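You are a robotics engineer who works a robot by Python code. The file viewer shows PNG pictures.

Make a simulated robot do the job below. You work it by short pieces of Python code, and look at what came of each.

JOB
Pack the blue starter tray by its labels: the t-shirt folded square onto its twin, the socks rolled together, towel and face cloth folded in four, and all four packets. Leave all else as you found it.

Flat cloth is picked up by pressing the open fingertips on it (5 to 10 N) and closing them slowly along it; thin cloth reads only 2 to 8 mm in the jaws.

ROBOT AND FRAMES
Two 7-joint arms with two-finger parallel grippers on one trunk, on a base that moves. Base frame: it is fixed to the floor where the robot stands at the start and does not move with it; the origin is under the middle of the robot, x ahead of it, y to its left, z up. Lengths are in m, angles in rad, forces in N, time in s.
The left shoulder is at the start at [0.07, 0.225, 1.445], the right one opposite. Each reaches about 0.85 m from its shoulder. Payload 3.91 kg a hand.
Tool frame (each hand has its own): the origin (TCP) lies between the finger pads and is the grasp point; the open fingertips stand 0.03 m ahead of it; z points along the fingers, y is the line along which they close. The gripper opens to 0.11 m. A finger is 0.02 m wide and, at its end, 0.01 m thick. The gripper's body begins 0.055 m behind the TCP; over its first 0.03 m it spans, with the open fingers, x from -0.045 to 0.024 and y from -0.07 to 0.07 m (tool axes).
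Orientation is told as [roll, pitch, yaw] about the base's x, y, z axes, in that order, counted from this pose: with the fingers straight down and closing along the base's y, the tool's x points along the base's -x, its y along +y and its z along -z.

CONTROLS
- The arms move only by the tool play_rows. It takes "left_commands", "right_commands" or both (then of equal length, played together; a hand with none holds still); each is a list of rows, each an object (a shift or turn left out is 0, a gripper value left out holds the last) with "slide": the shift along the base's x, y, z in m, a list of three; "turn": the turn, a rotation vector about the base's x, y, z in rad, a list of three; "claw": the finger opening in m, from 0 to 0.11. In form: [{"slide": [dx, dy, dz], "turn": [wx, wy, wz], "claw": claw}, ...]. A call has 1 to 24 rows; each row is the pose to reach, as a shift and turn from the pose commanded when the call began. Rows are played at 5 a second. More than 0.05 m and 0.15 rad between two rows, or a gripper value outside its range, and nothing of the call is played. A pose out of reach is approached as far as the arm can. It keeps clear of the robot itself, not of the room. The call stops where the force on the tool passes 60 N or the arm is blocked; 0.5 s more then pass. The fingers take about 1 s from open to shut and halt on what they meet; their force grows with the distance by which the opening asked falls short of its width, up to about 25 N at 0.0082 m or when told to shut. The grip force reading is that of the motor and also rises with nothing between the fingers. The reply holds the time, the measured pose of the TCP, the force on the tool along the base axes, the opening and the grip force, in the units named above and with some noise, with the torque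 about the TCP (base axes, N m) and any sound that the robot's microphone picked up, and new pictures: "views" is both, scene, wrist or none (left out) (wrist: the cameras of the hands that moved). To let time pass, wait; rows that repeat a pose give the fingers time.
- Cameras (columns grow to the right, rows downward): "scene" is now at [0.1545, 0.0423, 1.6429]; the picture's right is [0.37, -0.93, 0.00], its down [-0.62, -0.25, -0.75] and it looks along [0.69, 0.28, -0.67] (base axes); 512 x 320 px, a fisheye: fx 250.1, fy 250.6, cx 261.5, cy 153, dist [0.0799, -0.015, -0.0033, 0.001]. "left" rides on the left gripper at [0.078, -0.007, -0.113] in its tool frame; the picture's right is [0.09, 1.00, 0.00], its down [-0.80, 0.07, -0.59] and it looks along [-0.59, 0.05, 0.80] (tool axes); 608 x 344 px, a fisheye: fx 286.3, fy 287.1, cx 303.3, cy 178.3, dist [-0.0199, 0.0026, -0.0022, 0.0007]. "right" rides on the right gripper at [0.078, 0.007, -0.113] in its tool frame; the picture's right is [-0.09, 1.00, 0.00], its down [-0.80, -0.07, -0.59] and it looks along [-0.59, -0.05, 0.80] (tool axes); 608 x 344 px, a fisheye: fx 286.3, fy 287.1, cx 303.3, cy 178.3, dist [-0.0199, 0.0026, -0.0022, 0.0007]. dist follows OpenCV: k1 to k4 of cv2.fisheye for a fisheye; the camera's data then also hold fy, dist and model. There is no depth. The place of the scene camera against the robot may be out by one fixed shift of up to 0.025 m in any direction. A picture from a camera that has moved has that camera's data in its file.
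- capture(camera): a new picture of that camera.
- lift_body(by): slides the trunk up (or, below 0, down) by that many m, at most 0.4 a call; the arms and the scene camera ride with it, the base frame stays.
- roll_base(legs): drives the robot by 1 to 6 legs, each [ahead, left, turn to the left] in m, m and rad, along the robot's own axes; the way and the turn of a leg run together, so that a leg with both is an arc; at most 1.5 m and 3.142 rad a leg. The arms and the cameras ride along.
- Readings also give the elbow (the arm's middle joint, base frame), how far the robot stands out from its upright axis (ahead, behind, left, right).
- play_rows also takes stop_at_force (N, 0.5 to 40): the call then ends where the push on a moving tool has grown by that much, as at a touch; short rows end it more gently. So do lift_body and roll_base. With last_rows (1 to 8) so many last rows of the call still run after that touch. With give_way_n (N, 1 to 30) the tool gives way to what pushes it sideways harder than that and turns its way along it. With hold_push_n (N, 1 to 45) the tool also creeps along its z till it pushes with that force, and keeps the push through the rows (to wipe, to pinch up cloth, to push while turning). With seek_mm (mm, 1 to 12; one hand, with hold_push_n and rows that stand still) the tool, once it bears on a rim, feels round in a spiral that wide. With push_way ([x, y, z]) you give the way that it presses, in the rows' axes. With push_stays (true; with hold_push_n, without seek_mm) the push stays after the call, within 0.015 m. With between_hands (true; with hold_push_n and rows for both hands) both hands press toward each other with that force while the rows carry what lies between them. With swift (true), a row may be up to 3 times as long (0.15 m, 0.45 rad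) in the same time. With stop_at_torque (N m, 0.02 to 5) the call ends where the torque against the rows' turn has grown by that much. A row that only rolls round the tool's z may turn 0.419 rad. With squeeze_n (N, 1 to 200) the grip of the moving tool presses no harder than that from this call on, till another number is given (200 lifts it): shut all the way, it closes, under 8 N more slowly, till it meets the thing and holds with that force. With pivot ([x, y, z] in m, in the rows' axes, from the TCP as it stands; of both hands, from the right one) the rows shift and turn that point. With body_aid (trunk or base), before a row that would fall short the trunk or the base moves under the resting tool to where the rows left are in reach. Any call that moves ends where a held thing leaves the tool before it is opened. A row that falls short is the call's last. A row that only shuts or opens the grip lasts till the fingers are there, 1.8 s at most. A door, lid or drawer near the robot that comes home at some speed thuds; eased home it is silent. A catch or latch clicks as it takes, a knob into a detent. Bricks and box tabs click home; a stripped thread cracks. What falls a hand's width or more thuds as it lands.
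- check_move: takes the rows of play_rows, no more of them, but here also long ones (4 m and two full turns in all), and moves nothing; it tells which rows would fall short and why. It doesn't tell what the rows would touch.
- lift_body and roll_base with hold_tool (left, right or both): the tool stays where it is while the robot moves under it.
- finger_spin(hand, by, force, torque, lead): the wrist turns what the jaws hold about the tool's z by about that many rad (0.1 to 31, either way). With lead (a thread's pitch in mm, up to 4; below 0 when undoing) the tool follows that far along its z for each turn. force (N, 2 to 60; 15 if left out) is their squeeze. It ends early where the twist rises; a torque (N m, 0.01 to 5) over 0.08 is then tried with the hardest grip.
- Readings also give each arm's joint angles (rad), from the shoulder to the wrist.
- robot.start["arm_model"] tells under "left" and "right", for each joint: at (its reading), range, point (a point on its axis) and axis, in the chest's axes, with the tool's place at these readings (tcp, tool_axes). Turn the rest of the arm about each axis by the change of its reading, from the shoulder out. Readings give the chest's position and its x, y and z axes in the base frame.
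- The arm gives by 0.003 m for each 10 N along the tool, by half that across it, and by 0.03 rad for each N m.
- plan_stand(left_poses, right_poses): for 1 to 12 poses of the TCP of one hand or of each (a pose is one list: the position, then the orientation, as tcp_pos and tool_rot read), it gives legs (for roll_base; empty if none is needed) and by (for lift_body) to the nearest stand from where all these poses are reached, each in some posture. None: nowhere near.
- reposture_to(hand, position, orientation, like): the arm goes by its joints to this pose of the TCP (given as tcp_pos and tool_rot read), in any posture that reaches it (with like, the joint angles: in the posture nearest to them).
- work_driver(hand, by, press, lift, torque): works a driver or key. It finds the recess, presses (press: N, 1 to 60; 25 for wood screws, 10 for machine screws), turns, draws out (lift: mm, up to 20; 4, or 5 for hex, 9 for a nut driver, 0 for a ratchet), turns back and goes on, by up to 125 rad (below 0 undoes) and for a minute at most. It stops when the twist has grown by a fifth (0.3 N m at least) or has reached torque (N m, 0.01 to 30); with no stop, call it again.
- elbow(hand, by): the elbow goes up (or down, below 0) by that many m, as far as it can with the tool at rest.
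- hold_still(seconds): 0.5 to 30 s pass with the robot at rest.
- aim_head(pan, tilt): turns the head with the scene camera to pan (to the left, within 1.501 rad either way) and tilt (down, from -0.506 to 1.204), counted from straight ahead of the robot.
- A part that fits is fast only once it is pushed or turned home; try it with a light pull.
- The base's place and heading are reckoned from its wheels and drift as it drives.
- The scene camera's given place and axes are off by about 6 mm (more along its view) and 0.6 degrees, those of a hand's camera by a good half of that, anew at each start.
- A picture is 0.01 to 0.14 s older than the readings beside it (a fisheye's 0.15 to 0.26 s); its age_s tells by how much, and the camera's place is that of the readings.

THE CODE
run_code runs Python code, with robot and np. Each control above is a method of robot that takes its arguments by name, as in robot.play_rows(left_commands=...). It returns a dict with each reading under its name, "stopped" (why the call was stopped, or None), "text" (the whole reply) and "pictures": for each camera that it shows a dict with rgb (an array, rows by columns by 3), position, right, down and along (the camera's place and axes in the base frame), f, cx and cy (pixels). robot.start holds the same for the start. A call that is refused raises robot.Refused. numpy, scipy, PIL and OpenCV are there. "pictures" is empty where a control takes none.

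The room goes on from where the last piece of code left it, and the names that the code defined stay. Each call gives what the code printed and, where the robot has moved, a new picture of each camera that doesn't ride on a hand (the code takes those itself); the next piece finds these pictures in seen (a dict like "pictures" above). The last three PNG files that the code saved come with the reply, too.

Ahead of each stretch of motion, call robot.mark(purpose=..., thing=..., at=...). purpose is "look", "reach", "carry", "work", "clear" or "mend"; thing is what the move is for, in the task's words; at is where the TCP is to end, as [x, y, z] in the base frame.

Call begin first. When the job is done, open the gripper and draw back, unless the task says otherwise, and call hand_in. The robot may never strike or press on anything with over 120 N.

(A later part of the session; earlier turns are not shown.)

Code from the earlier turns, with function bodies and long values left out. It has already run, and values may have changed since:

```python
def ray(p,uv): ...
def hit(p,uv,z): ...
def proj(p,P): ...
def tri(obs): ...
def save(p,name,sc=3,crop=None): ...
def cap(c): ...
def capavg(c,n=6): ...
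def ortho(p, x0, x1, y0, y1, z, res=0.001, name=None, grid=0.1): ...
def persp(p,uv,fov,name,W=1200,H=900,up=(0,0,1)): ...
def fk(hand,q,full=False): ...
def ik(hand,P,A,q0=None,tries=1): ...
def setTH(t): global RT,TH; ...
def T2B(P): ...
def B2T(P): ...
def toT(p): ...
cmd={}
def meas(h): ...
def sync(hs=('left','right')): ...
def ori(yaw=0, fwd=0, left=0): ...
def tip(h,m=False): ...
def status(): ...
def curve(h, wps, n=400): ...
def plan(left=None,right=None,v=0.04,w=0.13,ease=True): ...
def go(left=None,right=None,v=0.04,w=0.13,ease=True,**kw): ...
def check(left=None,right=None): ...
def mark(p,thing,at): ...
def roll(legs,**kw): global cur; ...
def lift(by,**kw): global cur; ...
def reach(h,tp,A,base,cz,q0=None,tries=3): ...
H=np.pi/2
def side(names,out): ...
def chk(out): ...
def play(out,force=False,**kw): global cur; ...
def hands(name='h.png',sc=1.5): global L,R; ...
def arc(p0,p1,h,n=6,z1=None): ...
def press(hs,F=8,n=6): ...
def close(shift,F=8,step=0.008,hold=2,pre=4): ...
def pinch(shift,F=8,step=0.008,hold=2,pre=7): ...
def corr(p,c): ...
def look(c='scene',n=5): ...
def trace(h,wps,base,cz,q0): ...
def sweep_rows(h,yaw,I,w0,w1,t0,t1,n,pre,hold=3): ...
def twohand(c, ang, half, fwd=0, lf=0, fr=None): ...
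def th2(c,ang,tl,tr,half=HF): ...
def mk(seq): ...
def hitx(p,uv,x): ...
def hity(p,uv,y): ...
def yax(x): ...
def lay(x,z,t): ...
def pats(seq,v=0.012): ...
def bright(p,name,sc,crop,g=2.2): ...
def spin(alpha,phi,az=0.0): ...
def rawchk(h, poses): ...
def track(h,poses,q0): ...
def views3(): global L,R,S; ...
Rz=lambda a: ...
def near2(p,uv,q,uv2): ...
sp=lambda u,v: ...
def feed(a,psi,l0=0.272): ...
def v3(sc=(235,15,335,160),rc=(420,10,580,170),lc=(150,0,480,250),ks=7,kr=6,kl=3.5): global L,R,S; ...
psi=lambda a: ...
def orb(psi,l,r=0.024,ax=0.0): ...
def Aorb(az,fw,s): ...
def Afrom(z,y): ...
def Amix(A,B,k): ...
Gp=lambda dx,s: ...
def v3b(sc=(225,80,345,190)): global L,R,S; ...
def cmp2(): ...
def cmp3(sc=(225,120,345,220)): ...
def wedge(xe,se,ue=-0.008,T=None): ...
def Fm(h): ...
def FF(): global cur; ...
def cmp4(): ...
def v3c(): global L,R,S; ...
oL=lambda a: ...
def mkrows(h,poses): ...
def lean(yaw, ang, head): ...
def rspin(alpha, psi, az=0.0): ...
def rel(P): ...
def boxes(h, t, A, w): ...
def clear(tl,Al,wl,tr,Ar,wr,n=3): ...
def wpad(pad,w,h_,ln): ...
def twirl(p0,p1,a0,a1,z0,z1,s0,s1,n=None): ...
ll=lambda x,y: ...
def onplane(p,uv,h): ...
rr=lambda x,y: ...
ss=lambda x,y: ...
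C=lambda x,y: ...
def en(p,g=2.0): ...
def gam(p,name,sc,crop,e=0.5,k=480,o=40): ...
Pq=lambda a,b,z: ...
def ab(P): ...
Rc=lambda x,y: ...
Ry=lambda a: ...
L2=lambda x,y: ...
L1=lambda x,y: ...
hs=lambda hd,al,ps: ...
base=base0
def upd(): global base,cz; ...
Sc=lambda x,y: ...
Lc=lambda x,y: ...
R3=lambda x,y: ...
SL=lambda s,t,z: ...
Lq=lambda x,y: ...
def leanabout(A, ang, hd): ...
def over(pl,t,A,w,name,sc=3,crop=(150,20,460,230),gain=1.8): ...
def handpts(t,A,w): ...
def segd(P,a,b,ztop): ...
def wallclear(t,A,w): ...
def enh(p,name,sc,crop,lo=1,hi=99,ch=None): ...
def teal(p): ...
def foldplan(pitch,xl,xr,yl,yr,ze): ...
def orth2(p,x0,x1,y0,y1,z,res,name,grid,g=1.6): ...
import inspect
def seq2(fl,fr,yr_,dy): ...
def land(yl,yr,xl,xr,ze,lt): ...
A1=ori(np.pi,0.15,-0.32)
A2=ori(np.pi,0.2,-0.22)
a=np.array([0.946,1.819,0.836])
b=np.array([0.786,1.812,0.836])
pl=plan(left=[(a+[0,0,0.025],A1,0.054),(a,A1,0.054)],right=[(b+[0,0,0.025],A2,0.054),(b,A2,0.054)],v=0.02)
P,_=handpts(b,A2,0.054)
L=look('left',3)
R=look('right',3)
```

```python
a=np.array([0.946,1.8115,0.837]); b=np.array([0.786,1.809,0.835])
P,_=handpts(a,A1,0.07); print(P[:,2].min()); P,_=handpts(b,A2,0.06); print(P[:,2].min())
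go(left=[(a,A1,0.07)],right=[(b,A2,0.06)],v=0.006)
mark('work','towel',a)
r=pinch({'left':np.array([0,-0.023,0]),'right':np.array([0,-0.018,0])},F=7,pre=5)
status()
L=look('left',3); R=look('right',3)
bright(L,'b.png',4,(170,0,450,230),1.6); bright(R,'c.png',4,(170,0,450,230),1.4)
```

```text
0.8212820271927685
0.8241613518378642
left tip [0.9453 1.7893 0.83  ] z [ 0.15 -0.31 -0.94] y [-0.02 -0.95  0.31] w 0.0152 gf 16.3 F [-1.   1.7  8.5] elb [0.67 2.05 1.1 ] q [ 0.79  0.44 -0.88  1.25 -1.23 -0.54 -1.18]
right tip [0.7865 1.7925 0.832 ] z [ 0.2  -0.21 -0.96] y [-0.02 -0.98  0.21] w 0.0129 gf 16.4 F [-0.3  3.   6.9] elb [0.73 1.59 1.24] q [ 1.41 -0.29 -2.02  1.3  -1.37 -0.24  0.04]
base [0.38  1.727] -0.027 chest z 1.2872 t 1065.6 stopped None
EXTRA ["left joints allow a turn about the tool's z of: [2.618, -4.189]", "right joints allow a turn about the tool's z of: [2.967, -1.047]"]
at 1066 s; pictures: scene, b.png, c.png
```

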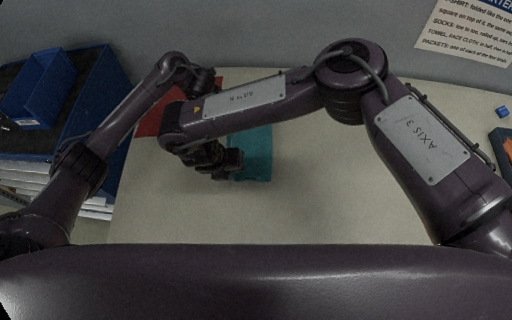

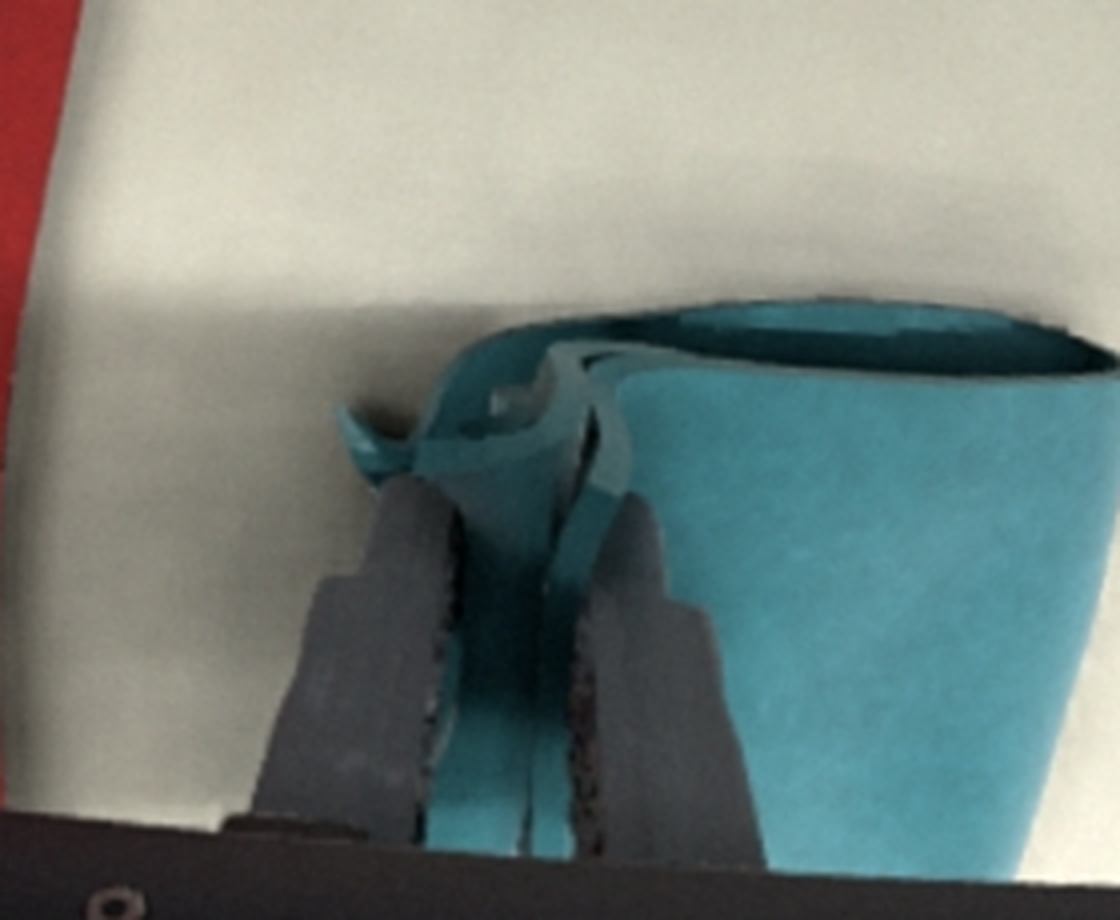

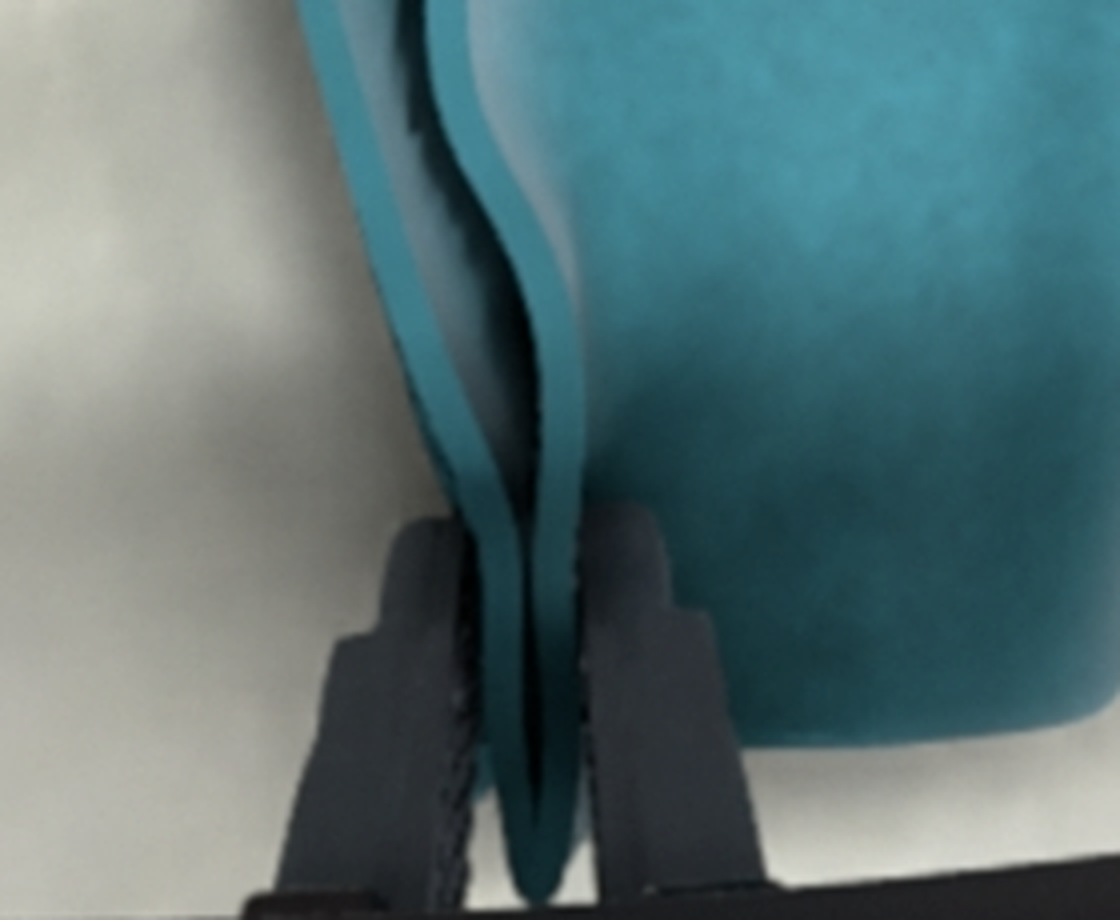

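```python
sync()
tl=tip('left'); tr=tip('right')
A1=ori(np.pi,0.15,-0.2); A2=ori(np.pi,0.2,-0.12)
mark('carry','towel',np.array([0.85,1.70,1.03]))
pl=plan(left=[(tl+[0,-0.01,0.05],A1,None)],right=[(tr+[0,-0.012,0.048],A2,None)],v=0.015)
print(chk(pl)); play(pl); status()
L=look('left',3); R=look('right',3); p=look('scene',3)
bright(L,'b.png',4,(170,0,450,230),1.6); bright(R,'c.png',4,(170,0,450,230),1.4)
```

```text
every row is in reach
left tip [0.9457 1.7787 0.8773] z [ 0.15 -0.2  -0.97] y [-0.01 -0.98  0.2 ] w 0.0137 gf 19.5 F [-1.3  0.2 -0.4] elb [0.7  2.05 1.14] q [ 0.97  0.41 -1.02  1.31 -1.39 -0.55 -0.92]
right tip [0.7866 1.7784 0.877 ] z [ 0.2  -0.12 -0.97] y [-0.02 -0.99  0.12] w 0.0097 gf 21.6 F [-0.6 -0.9 -0.4] elb [0.74 1.56 1.29] q [ 1.6  -0.16 -2.01  1.56 -1.28 -0.15  0.14]
base [0.38  1.727] -0.029 chest z 1.2874 t 1067.5 stopped None
EXTRA ["left joints allow a turn about the tool's z of: [2.793, -4.014]", "right joints allow a turn about the tool's z of: [2.967, -2.094]"]
at 1068 s; pictures: scene, b.png, c.png
```

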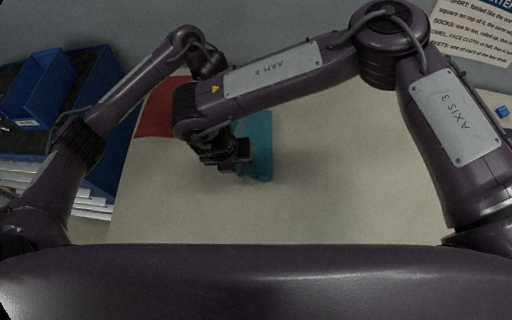

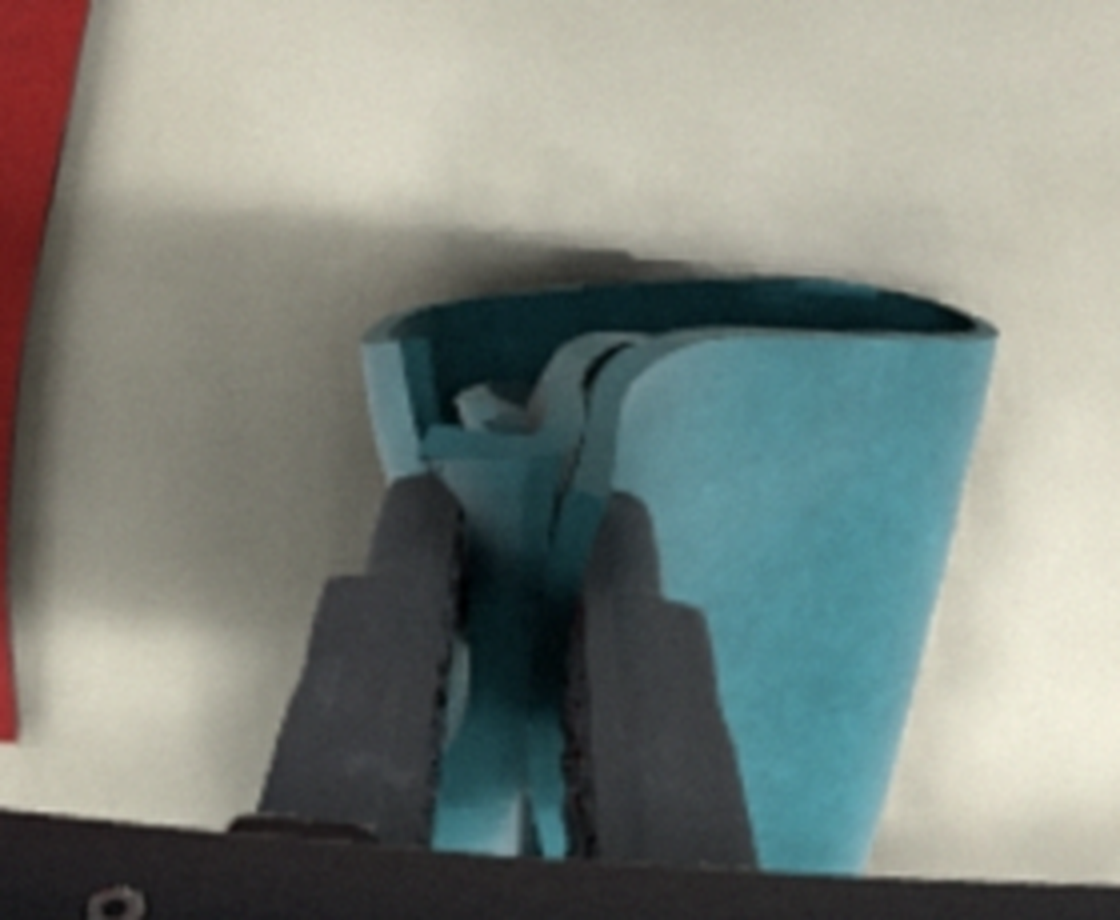

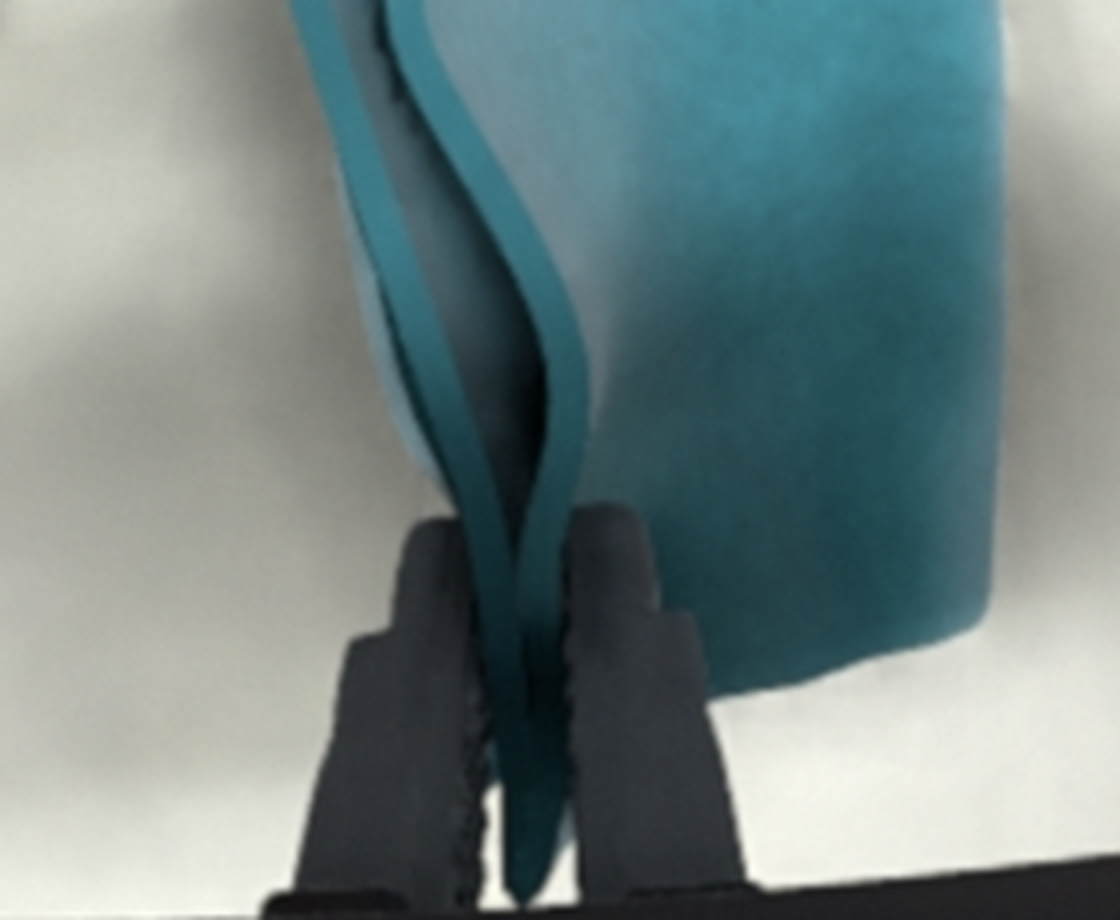

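```python
A1=ori(np.pi,0.15,-0.1); A2=ori(np.pi,0.2,-0.05)
pl=plan(left=[(np.array([0.946,1.755,0.925]),A1,None)],right=[(np.array([0.7865,1.755,0.925]),A2,None)],v=0.015)
print(chk(pl)); play(pl); status()
L=look('left',3); R=look('right',3); p=look('scene',3)
bright(L,'b.png',4,(170,0,450,230),1.6); bright(R,'c.png',4,(170,0,450,230),1.4); bright(p,'a.png',7,(160,70,330,210),1.6)
```

```text
every row is in reach
left tip [0.9463 1.7534 0.9223] z [ 0.15 -0.1  -0.98] y [-0.01 -1.    0.1 ] w 0.0137 gf 18.6 F [-2.2  1.3 -0.3] elb [0.74 2.02 1.2 ] q [ 1.25  0.33 -1.31  1.3  -1.45 -0.39 -0.67]
right tip [0.7861 1.7522 0.922 ] z [ 0.19 -0.05 -0.98] y [-0.01 -1.    0.05] w 0.0097 gf 20.8 F [-1.5 -0.8  0.8] elb [0.75 1.51 1.33] q [ 1.74  0.   -1.98  1.79 -1.23 -0.1   0.17]
base [0.38  1.727] -0.029 chest z 1.2867 t 1069.0 stopped None
EXTRA ["left joints allow a turn about the tool's z of: [2.967, -3.665]", "right joints allow a turn about the tool's z of: [2.793, -3.142]"]
at 1069 s; pictures: scene, b.png, c.png, a.png
```

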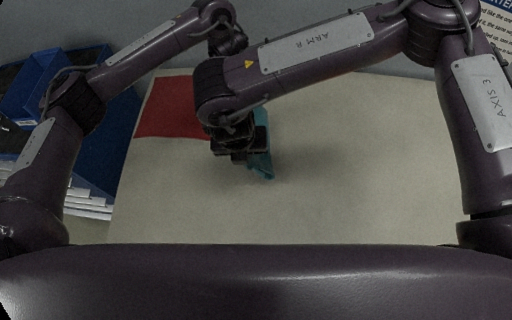

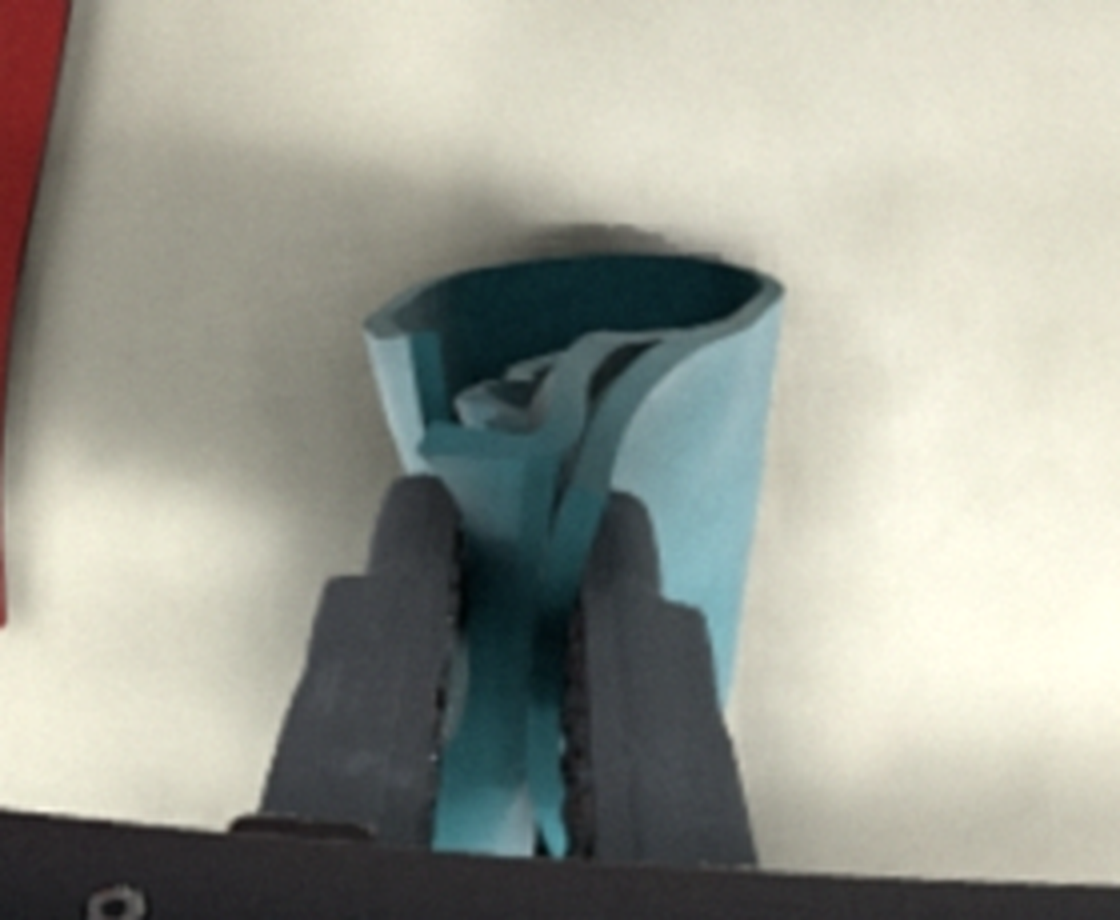

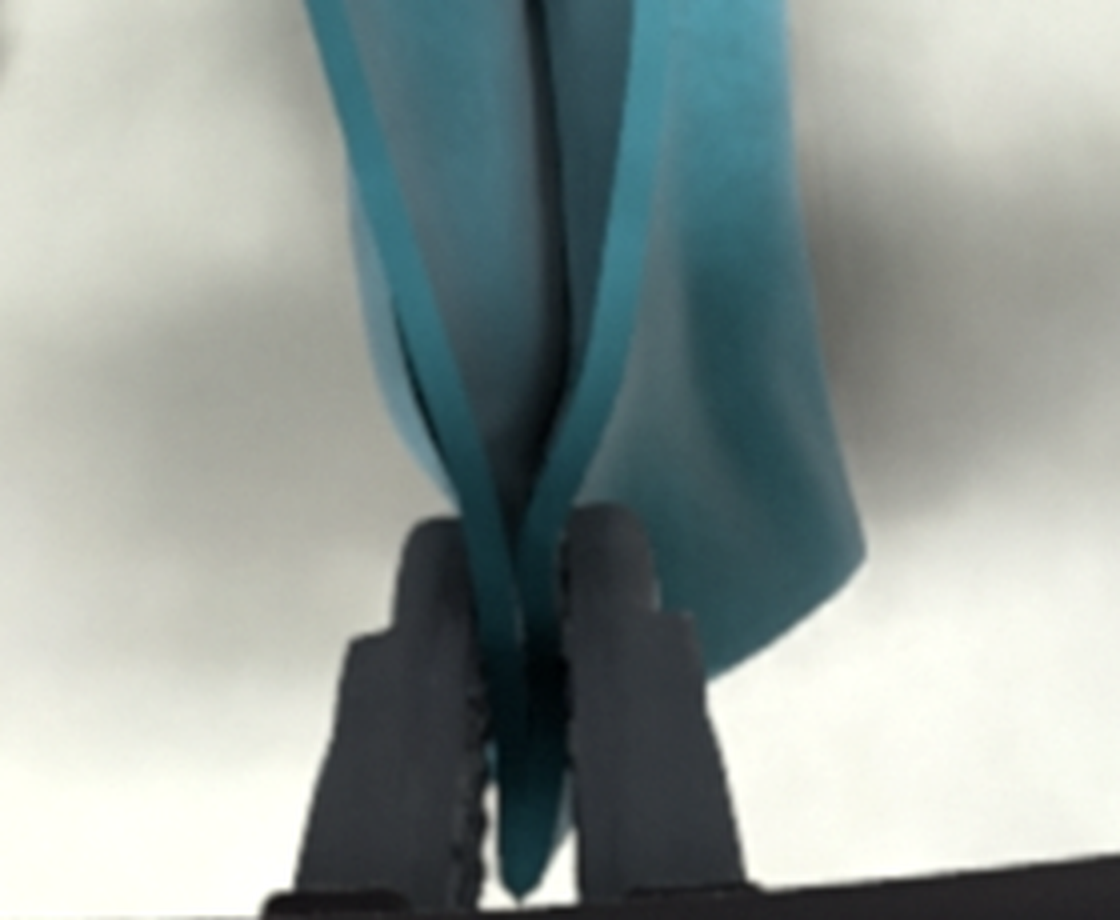

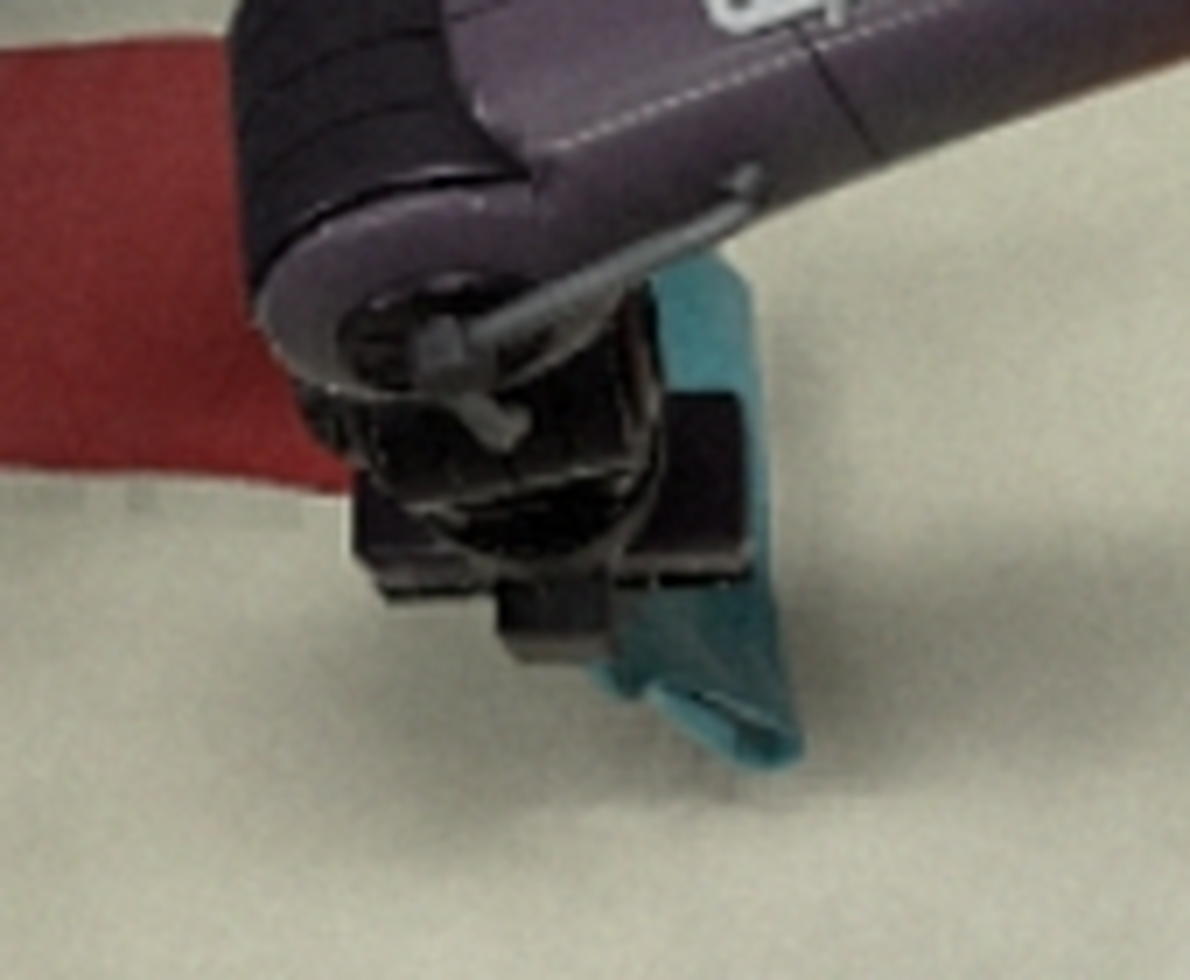

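```python
def rel2T(x,y,z):
    c,s=np.cos(base[2]),np.sin(base[2]); return np.array([base[0]+c*x-s*y,base[1]+s*x+c*y,z])
def test(yl,f0,f1,ltl,ltr,zt):
    th=base[2]
    Lw=[(np.array([0.935,1.72,0.985]),ori(np.pi+0.15,0.18,0),None),(np.array([0.90,1.68,zt]),ori(np.pi+0.8,0.22,0),None),(rel2T(0.47,yl,zt),ori(3*H+th,f0,ltl),None),(rel2T(0.46,yl,0.94),ori(3*H+th,f0,ltl),None),(rel2T(0.385,yl,0.85),ori(3*H+th,f1,ltl),None)]
    Rw=[(np.array([0.777,1.70,0.985]),ori(np.pi+0.15,0.22,0),None),(np.array([0.79,1.565,zt]),ori(np.pi+0.8,0.25,0.05),None),(rel2T(0.47,yl-0.16,zt),ori(3*H+th,f0,ltr),None),(rel2T(0.46,yl-0.16,0.94),ori(3*H+th,f0,ltr),None),(rel2T(0.385,yl-0.16,0.85),ori(3*H+th,f1,ltr),None)]
    pl=plan(left=Lw,right=Rw,v=0.06,w=0.25,ease=False)
    return len(pl['left']),clear(Lw[2][0],Lw[2][1],0.014,Rw[2][0],Rw[2][1],0.01,1),chk(pl)[:420]
for a_ in [(-0.14,0.25,0.35,0.0,0.1,1.03),(-0.14,0.35,0.35,-0.05,0.1,1.03),(-0.12,0.35,0.35,0.0,0.1,1.0)]:
    print(a_,test(*a_))
```

```text
(-0.14, 0.25, 0.35, 0.0, 0.1, 1.03) (16, [(0.031, 'Lbody', 'Rcam')], 'every row is in reach')
(-0.14, 0.35, 0.35, -0.05, 0.1, 1.03) (16, [(0.036, 'Lbody', 'Rcam')], 'every row is in reach')
(-0.12, 0.35, 0.35, 0.0, 0.1, 1.0) (16, [(0.031, 'Lbody', 'Rcam')], 'every row is in reach')
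at 1069 s; pictures: scene
```

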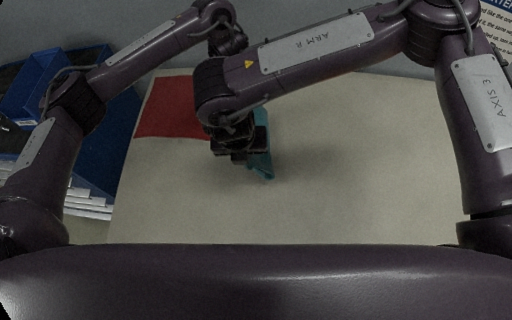

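```python
th=base[2]; zt=1.035
Lw=[(np.array([0.94,1.725,0.985]),ori(np.pi+0.12,0.16,-0.03),None),(np.array([0.905,1.675,zt]),ori(np.pi+0.8,0.2,0.03),None),(rel2T(0.47,-0.12,zt),ori(3*H+th,0.25,0.03),None)]
Rw=[(np.array([0.781,1.706,0.985]),ori(np.pi+0.12,0.21,0),None),(np.array([0.794,1.56,zt]),ori(np.pi+0.8,0.24,0.08),None),(rel2T(0.47,-0.28,zt),ori(3*H+th,0.25,0.12),None)]
# keep the hands' spacing constant between the waypoints
def dens(Lw,Rw,t0l,t0r,n=3):
    from scipy.spatial.transform import Rotation as Ro, Slerp
    oL=[];oR=[];pl_,pr_=(t0l,cmd['left'][1]),(t0r,cmd['right'][1])
    for l,r in zip(Lw,Rw):
        sl=Slerp([0,1],Ro.from_matrix([pl_[1],l[1]])); sr=Slerp([0,1],Ro.from_matrix([pr_[1],r[1]]))
        d0=np.linalg.norm(pl_[0]-pr_[0]); d1=np.linalg.norm(l[0]-r[0])
        for s in np.arange(1,n+1)/n:
            a=pl_[0]+s*(l[0]-pl_[0]); b=pr_[0]+s*(r[0]-pr_[0]); m=(a+b)/2; u=(a-b)/np.linalg.norm(a-b); d=d0+s*(d1-d0)
            oL.append((m+u*d/2,sl(s).as_matrix(),None)); oR.append((m-u*d/2,sr(s).as_matrix(),None))
        pl_,pr_=l,r
    return oL,oR
oL,oR=dens(Lw,Rw,tip('left'),tip('right'),2)
pl=plan(left=oL,right=oR,v=0.025,w=0.11)
print(len(pl['left']),chk(pl))
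mark('carry','towel',rel2T(0.47,-0.12,zt))
play(pl); status()
L=look('left',3); R=look('right',3); p=look('scene',3)
bright(L,'b.png',2,None,1.5); bright(R,'c.png',2,None,1.3); bright(p,'a.png',3,None,1.4)
```

```text
18 every row is in reach
left tip [0.8458 1.5917 1.0324] z [ 0.24  0.03 -0.97] y [ 0.97 -0.04  0.24] w 0.0137 gf 20.1 F [ 0.4  1.1 -1.1] elb [0.73 1.86 1.4 ] q [ 1.98 -0.21 -1.9   1.43 -1.27  0.21  1.64]
right tip [0.8408 1.4309 1.0316] z [ 0.25  0.11 -0.96] y [ 0.97 -0.04  0.24] w 0.0094 gf 20.0 F [-1.5  0.5 -0.5] elb [0.54 1.22 1.35] q [ 2.22  1.21 -2.22  2.1  -1.18  0.06 -2.29]
base [0.38  1.727] -0.029 chest z 1.2875 t 1074.0 stopped None
EXTRA ["left joints allow a turn about the tool's z of: [1.396, -1.396]", "right joints allow a turn about the tool's z of: [5.236, -0.698]"]
at 1074 s; pictures: scene, b.png, c.png, a.png
```

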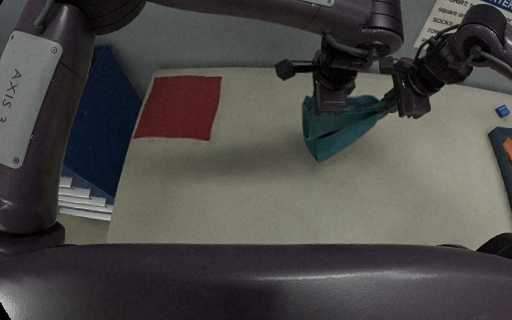

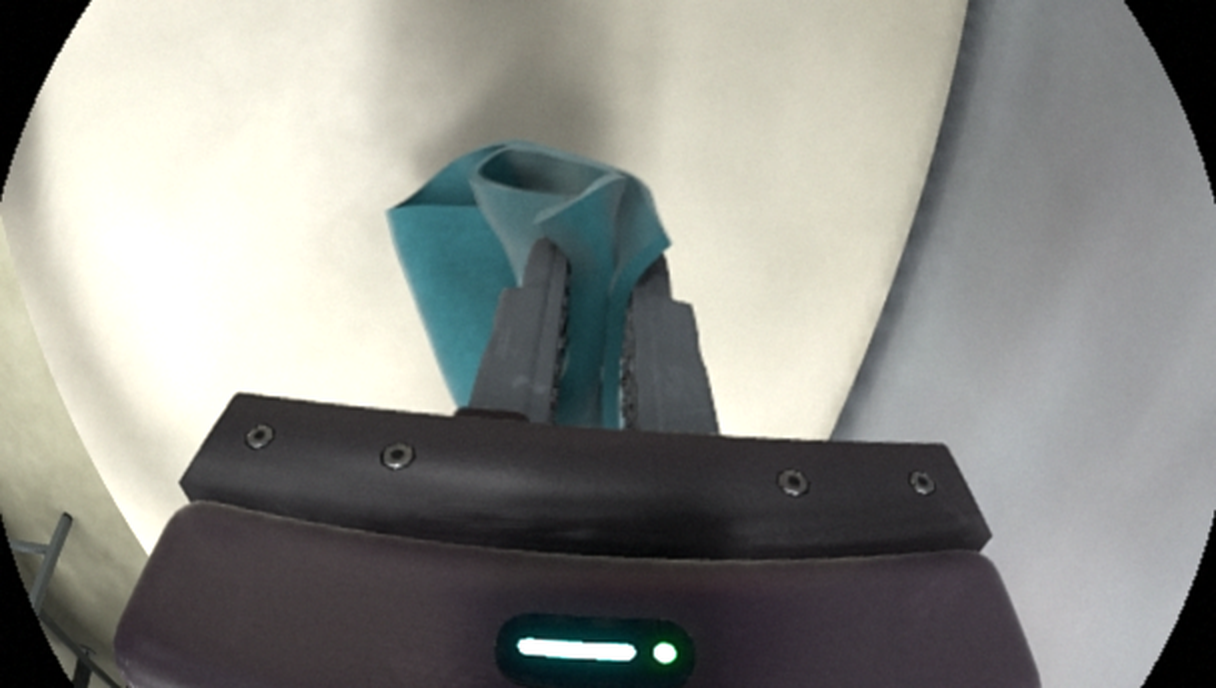

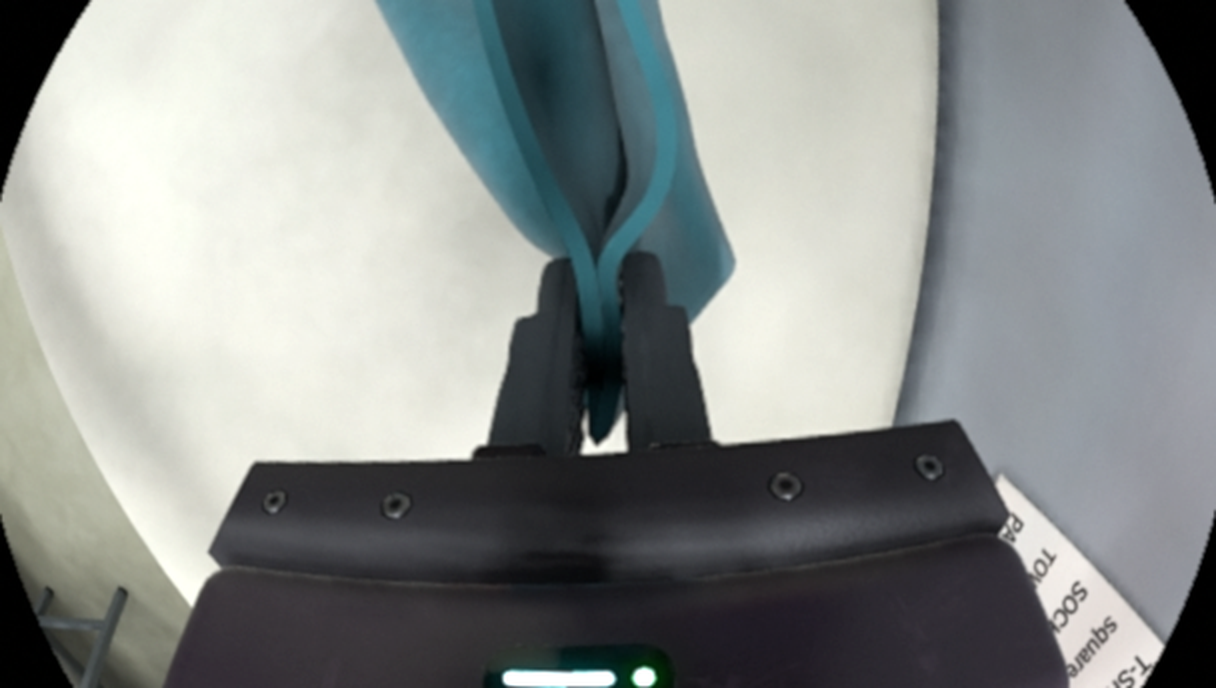

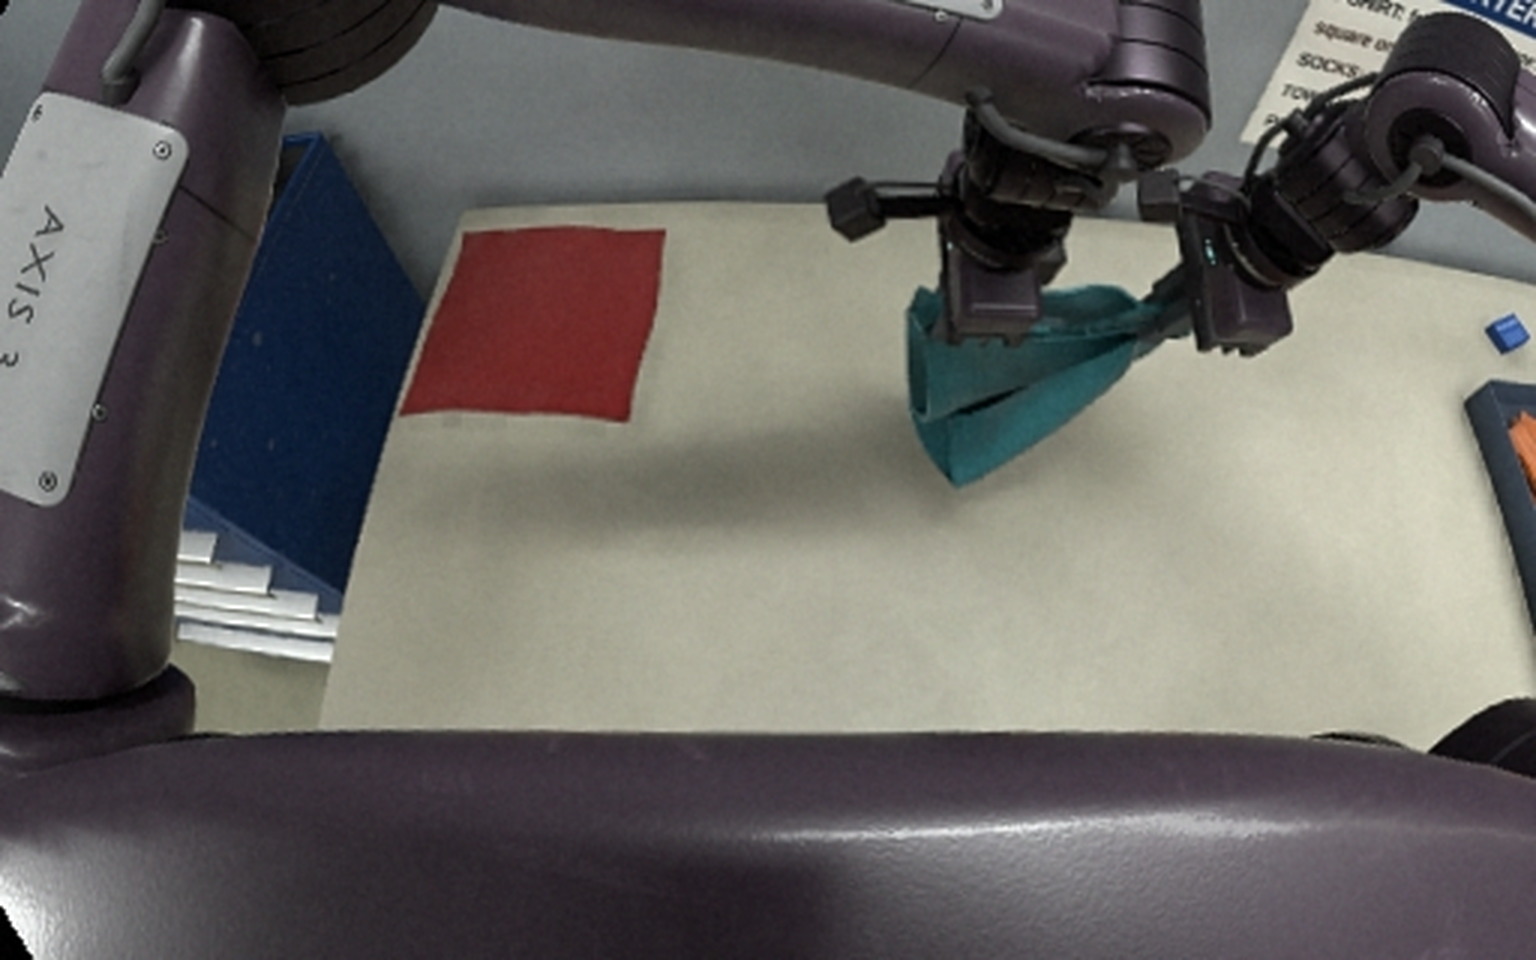

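```python
L=look('left',5); R=look('right',5); p=look('scene',8)
enh(p,'a.png',12,(292,85,400,172)); enh(L,'b.png',7,(180,55,350,215))
print('B',near2(L,(388/2,210/2),p,(958/3,487/3)))
print('bottom',near2(L,(505/2,141/2),p,(912/3,410/3)))
print('inner bottom',near2(L,(472/2,178/2),p,(927/3,418/3)))
print('right bottom', hit(R,(735/2,262/2),0.92))
```

```text
B (array([0.769, 1.571, 0.898]), np.float64(0.0007))
bottom (array([0.826, 1.609, 0.93 ]), np.float64(0.0009))
inner bottom (array([0.811, 1.598, 0.943]), np.float64(0.0024))
right bottom [[0.9316 1.3806 0.92  ]]
at 1074 s; pictures: a.png, b.png
```

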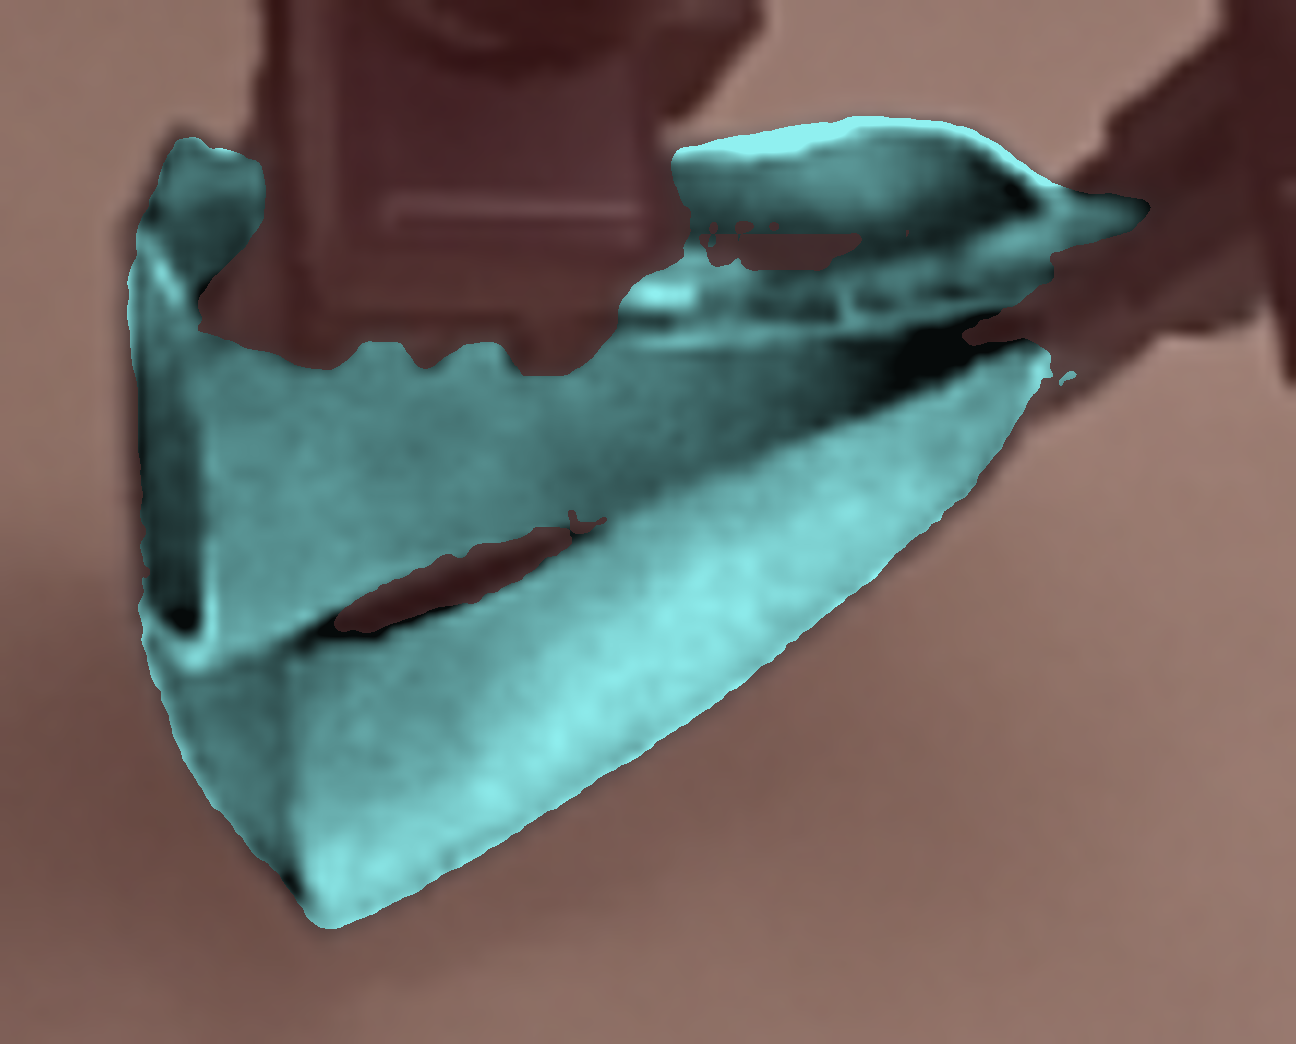

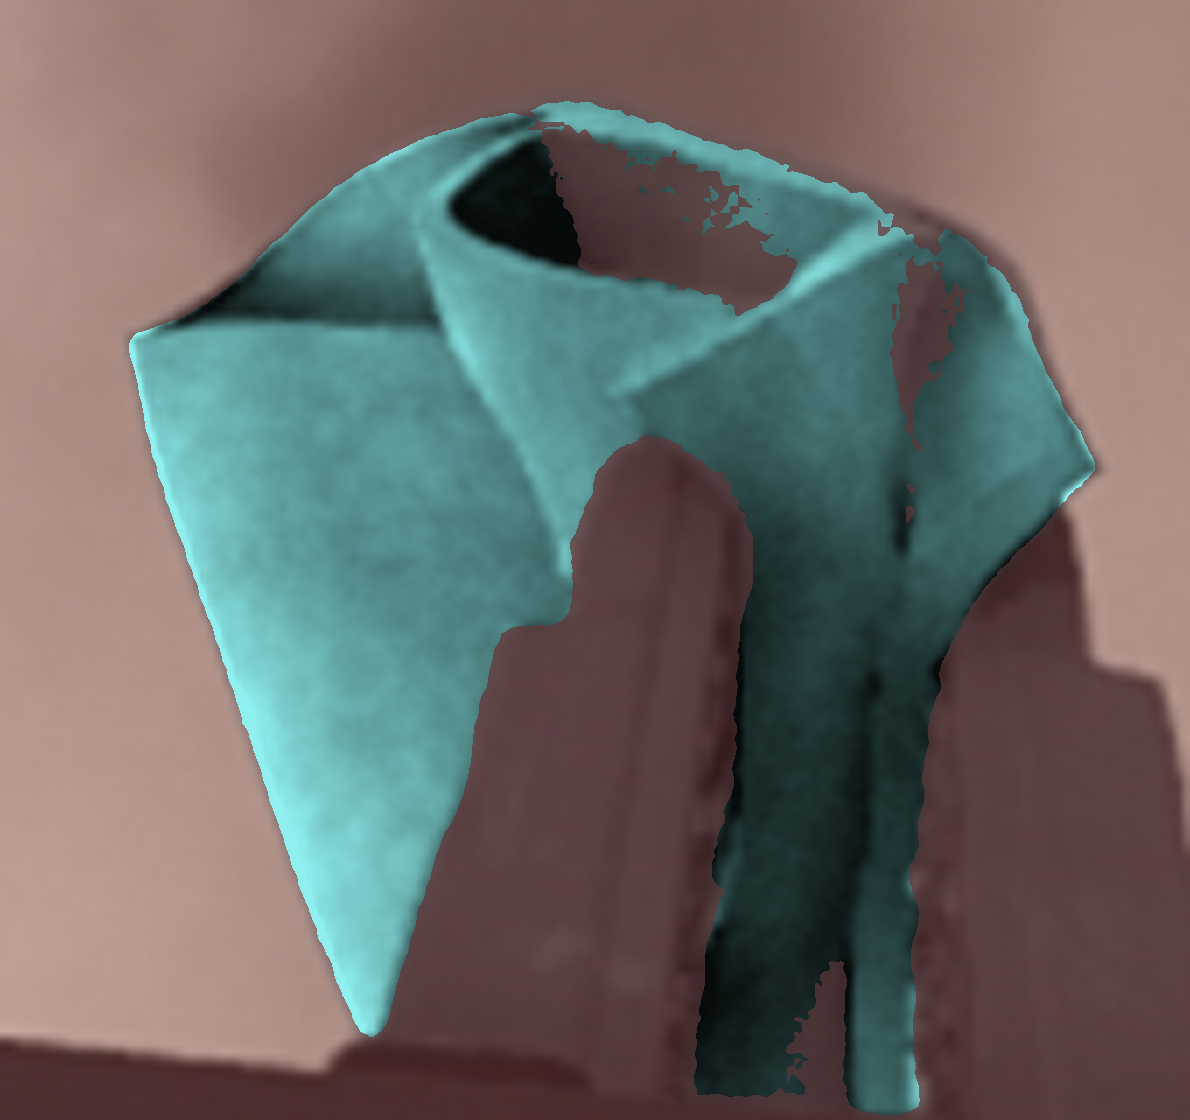

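```python
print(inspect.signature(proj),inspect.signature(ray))
uv=(292+290/12,85+652/12)
for z in (0.90,0.91,0.92,0.93,0.94,0.95):
    P=hit(p,uv,z)[0]; q=np.ravel(proj(L,P)); print(P.round(3),((q[:2]-[180,55])*7).round())
for uv in [(292+700/12,85+470/12),(292+1030/12,85+345/12)]:
  for z in (0.95,0.97,0.99,1.01,1.03):
    P=hit(p,uv,z)[0]; q=np.ravel(proj(R,P)); print(P.round(3),(q[:2]*2).round())
enh(R,'a.png',6,(170,0,400,235))
```

```text
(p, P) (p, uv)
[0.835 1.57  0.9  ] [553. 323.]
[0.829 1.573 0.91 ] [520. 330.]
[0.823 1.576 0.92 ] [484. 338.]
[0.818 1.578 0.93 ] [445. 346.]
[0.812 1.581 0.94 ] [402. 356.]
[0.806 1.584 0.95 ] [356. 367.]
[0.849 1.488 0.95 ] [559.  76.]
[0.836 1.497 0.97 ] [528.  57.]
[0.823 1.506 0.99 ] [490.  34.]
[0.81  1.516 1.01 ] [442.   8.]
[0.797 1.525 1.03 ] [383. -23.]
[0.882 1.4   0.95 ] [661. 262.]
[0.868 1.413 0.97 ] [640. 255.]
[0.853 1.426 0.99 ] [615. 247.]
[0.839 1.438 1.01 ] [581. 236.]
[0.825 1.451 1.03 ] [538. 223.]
at 1074 s; pictures: a.png
```

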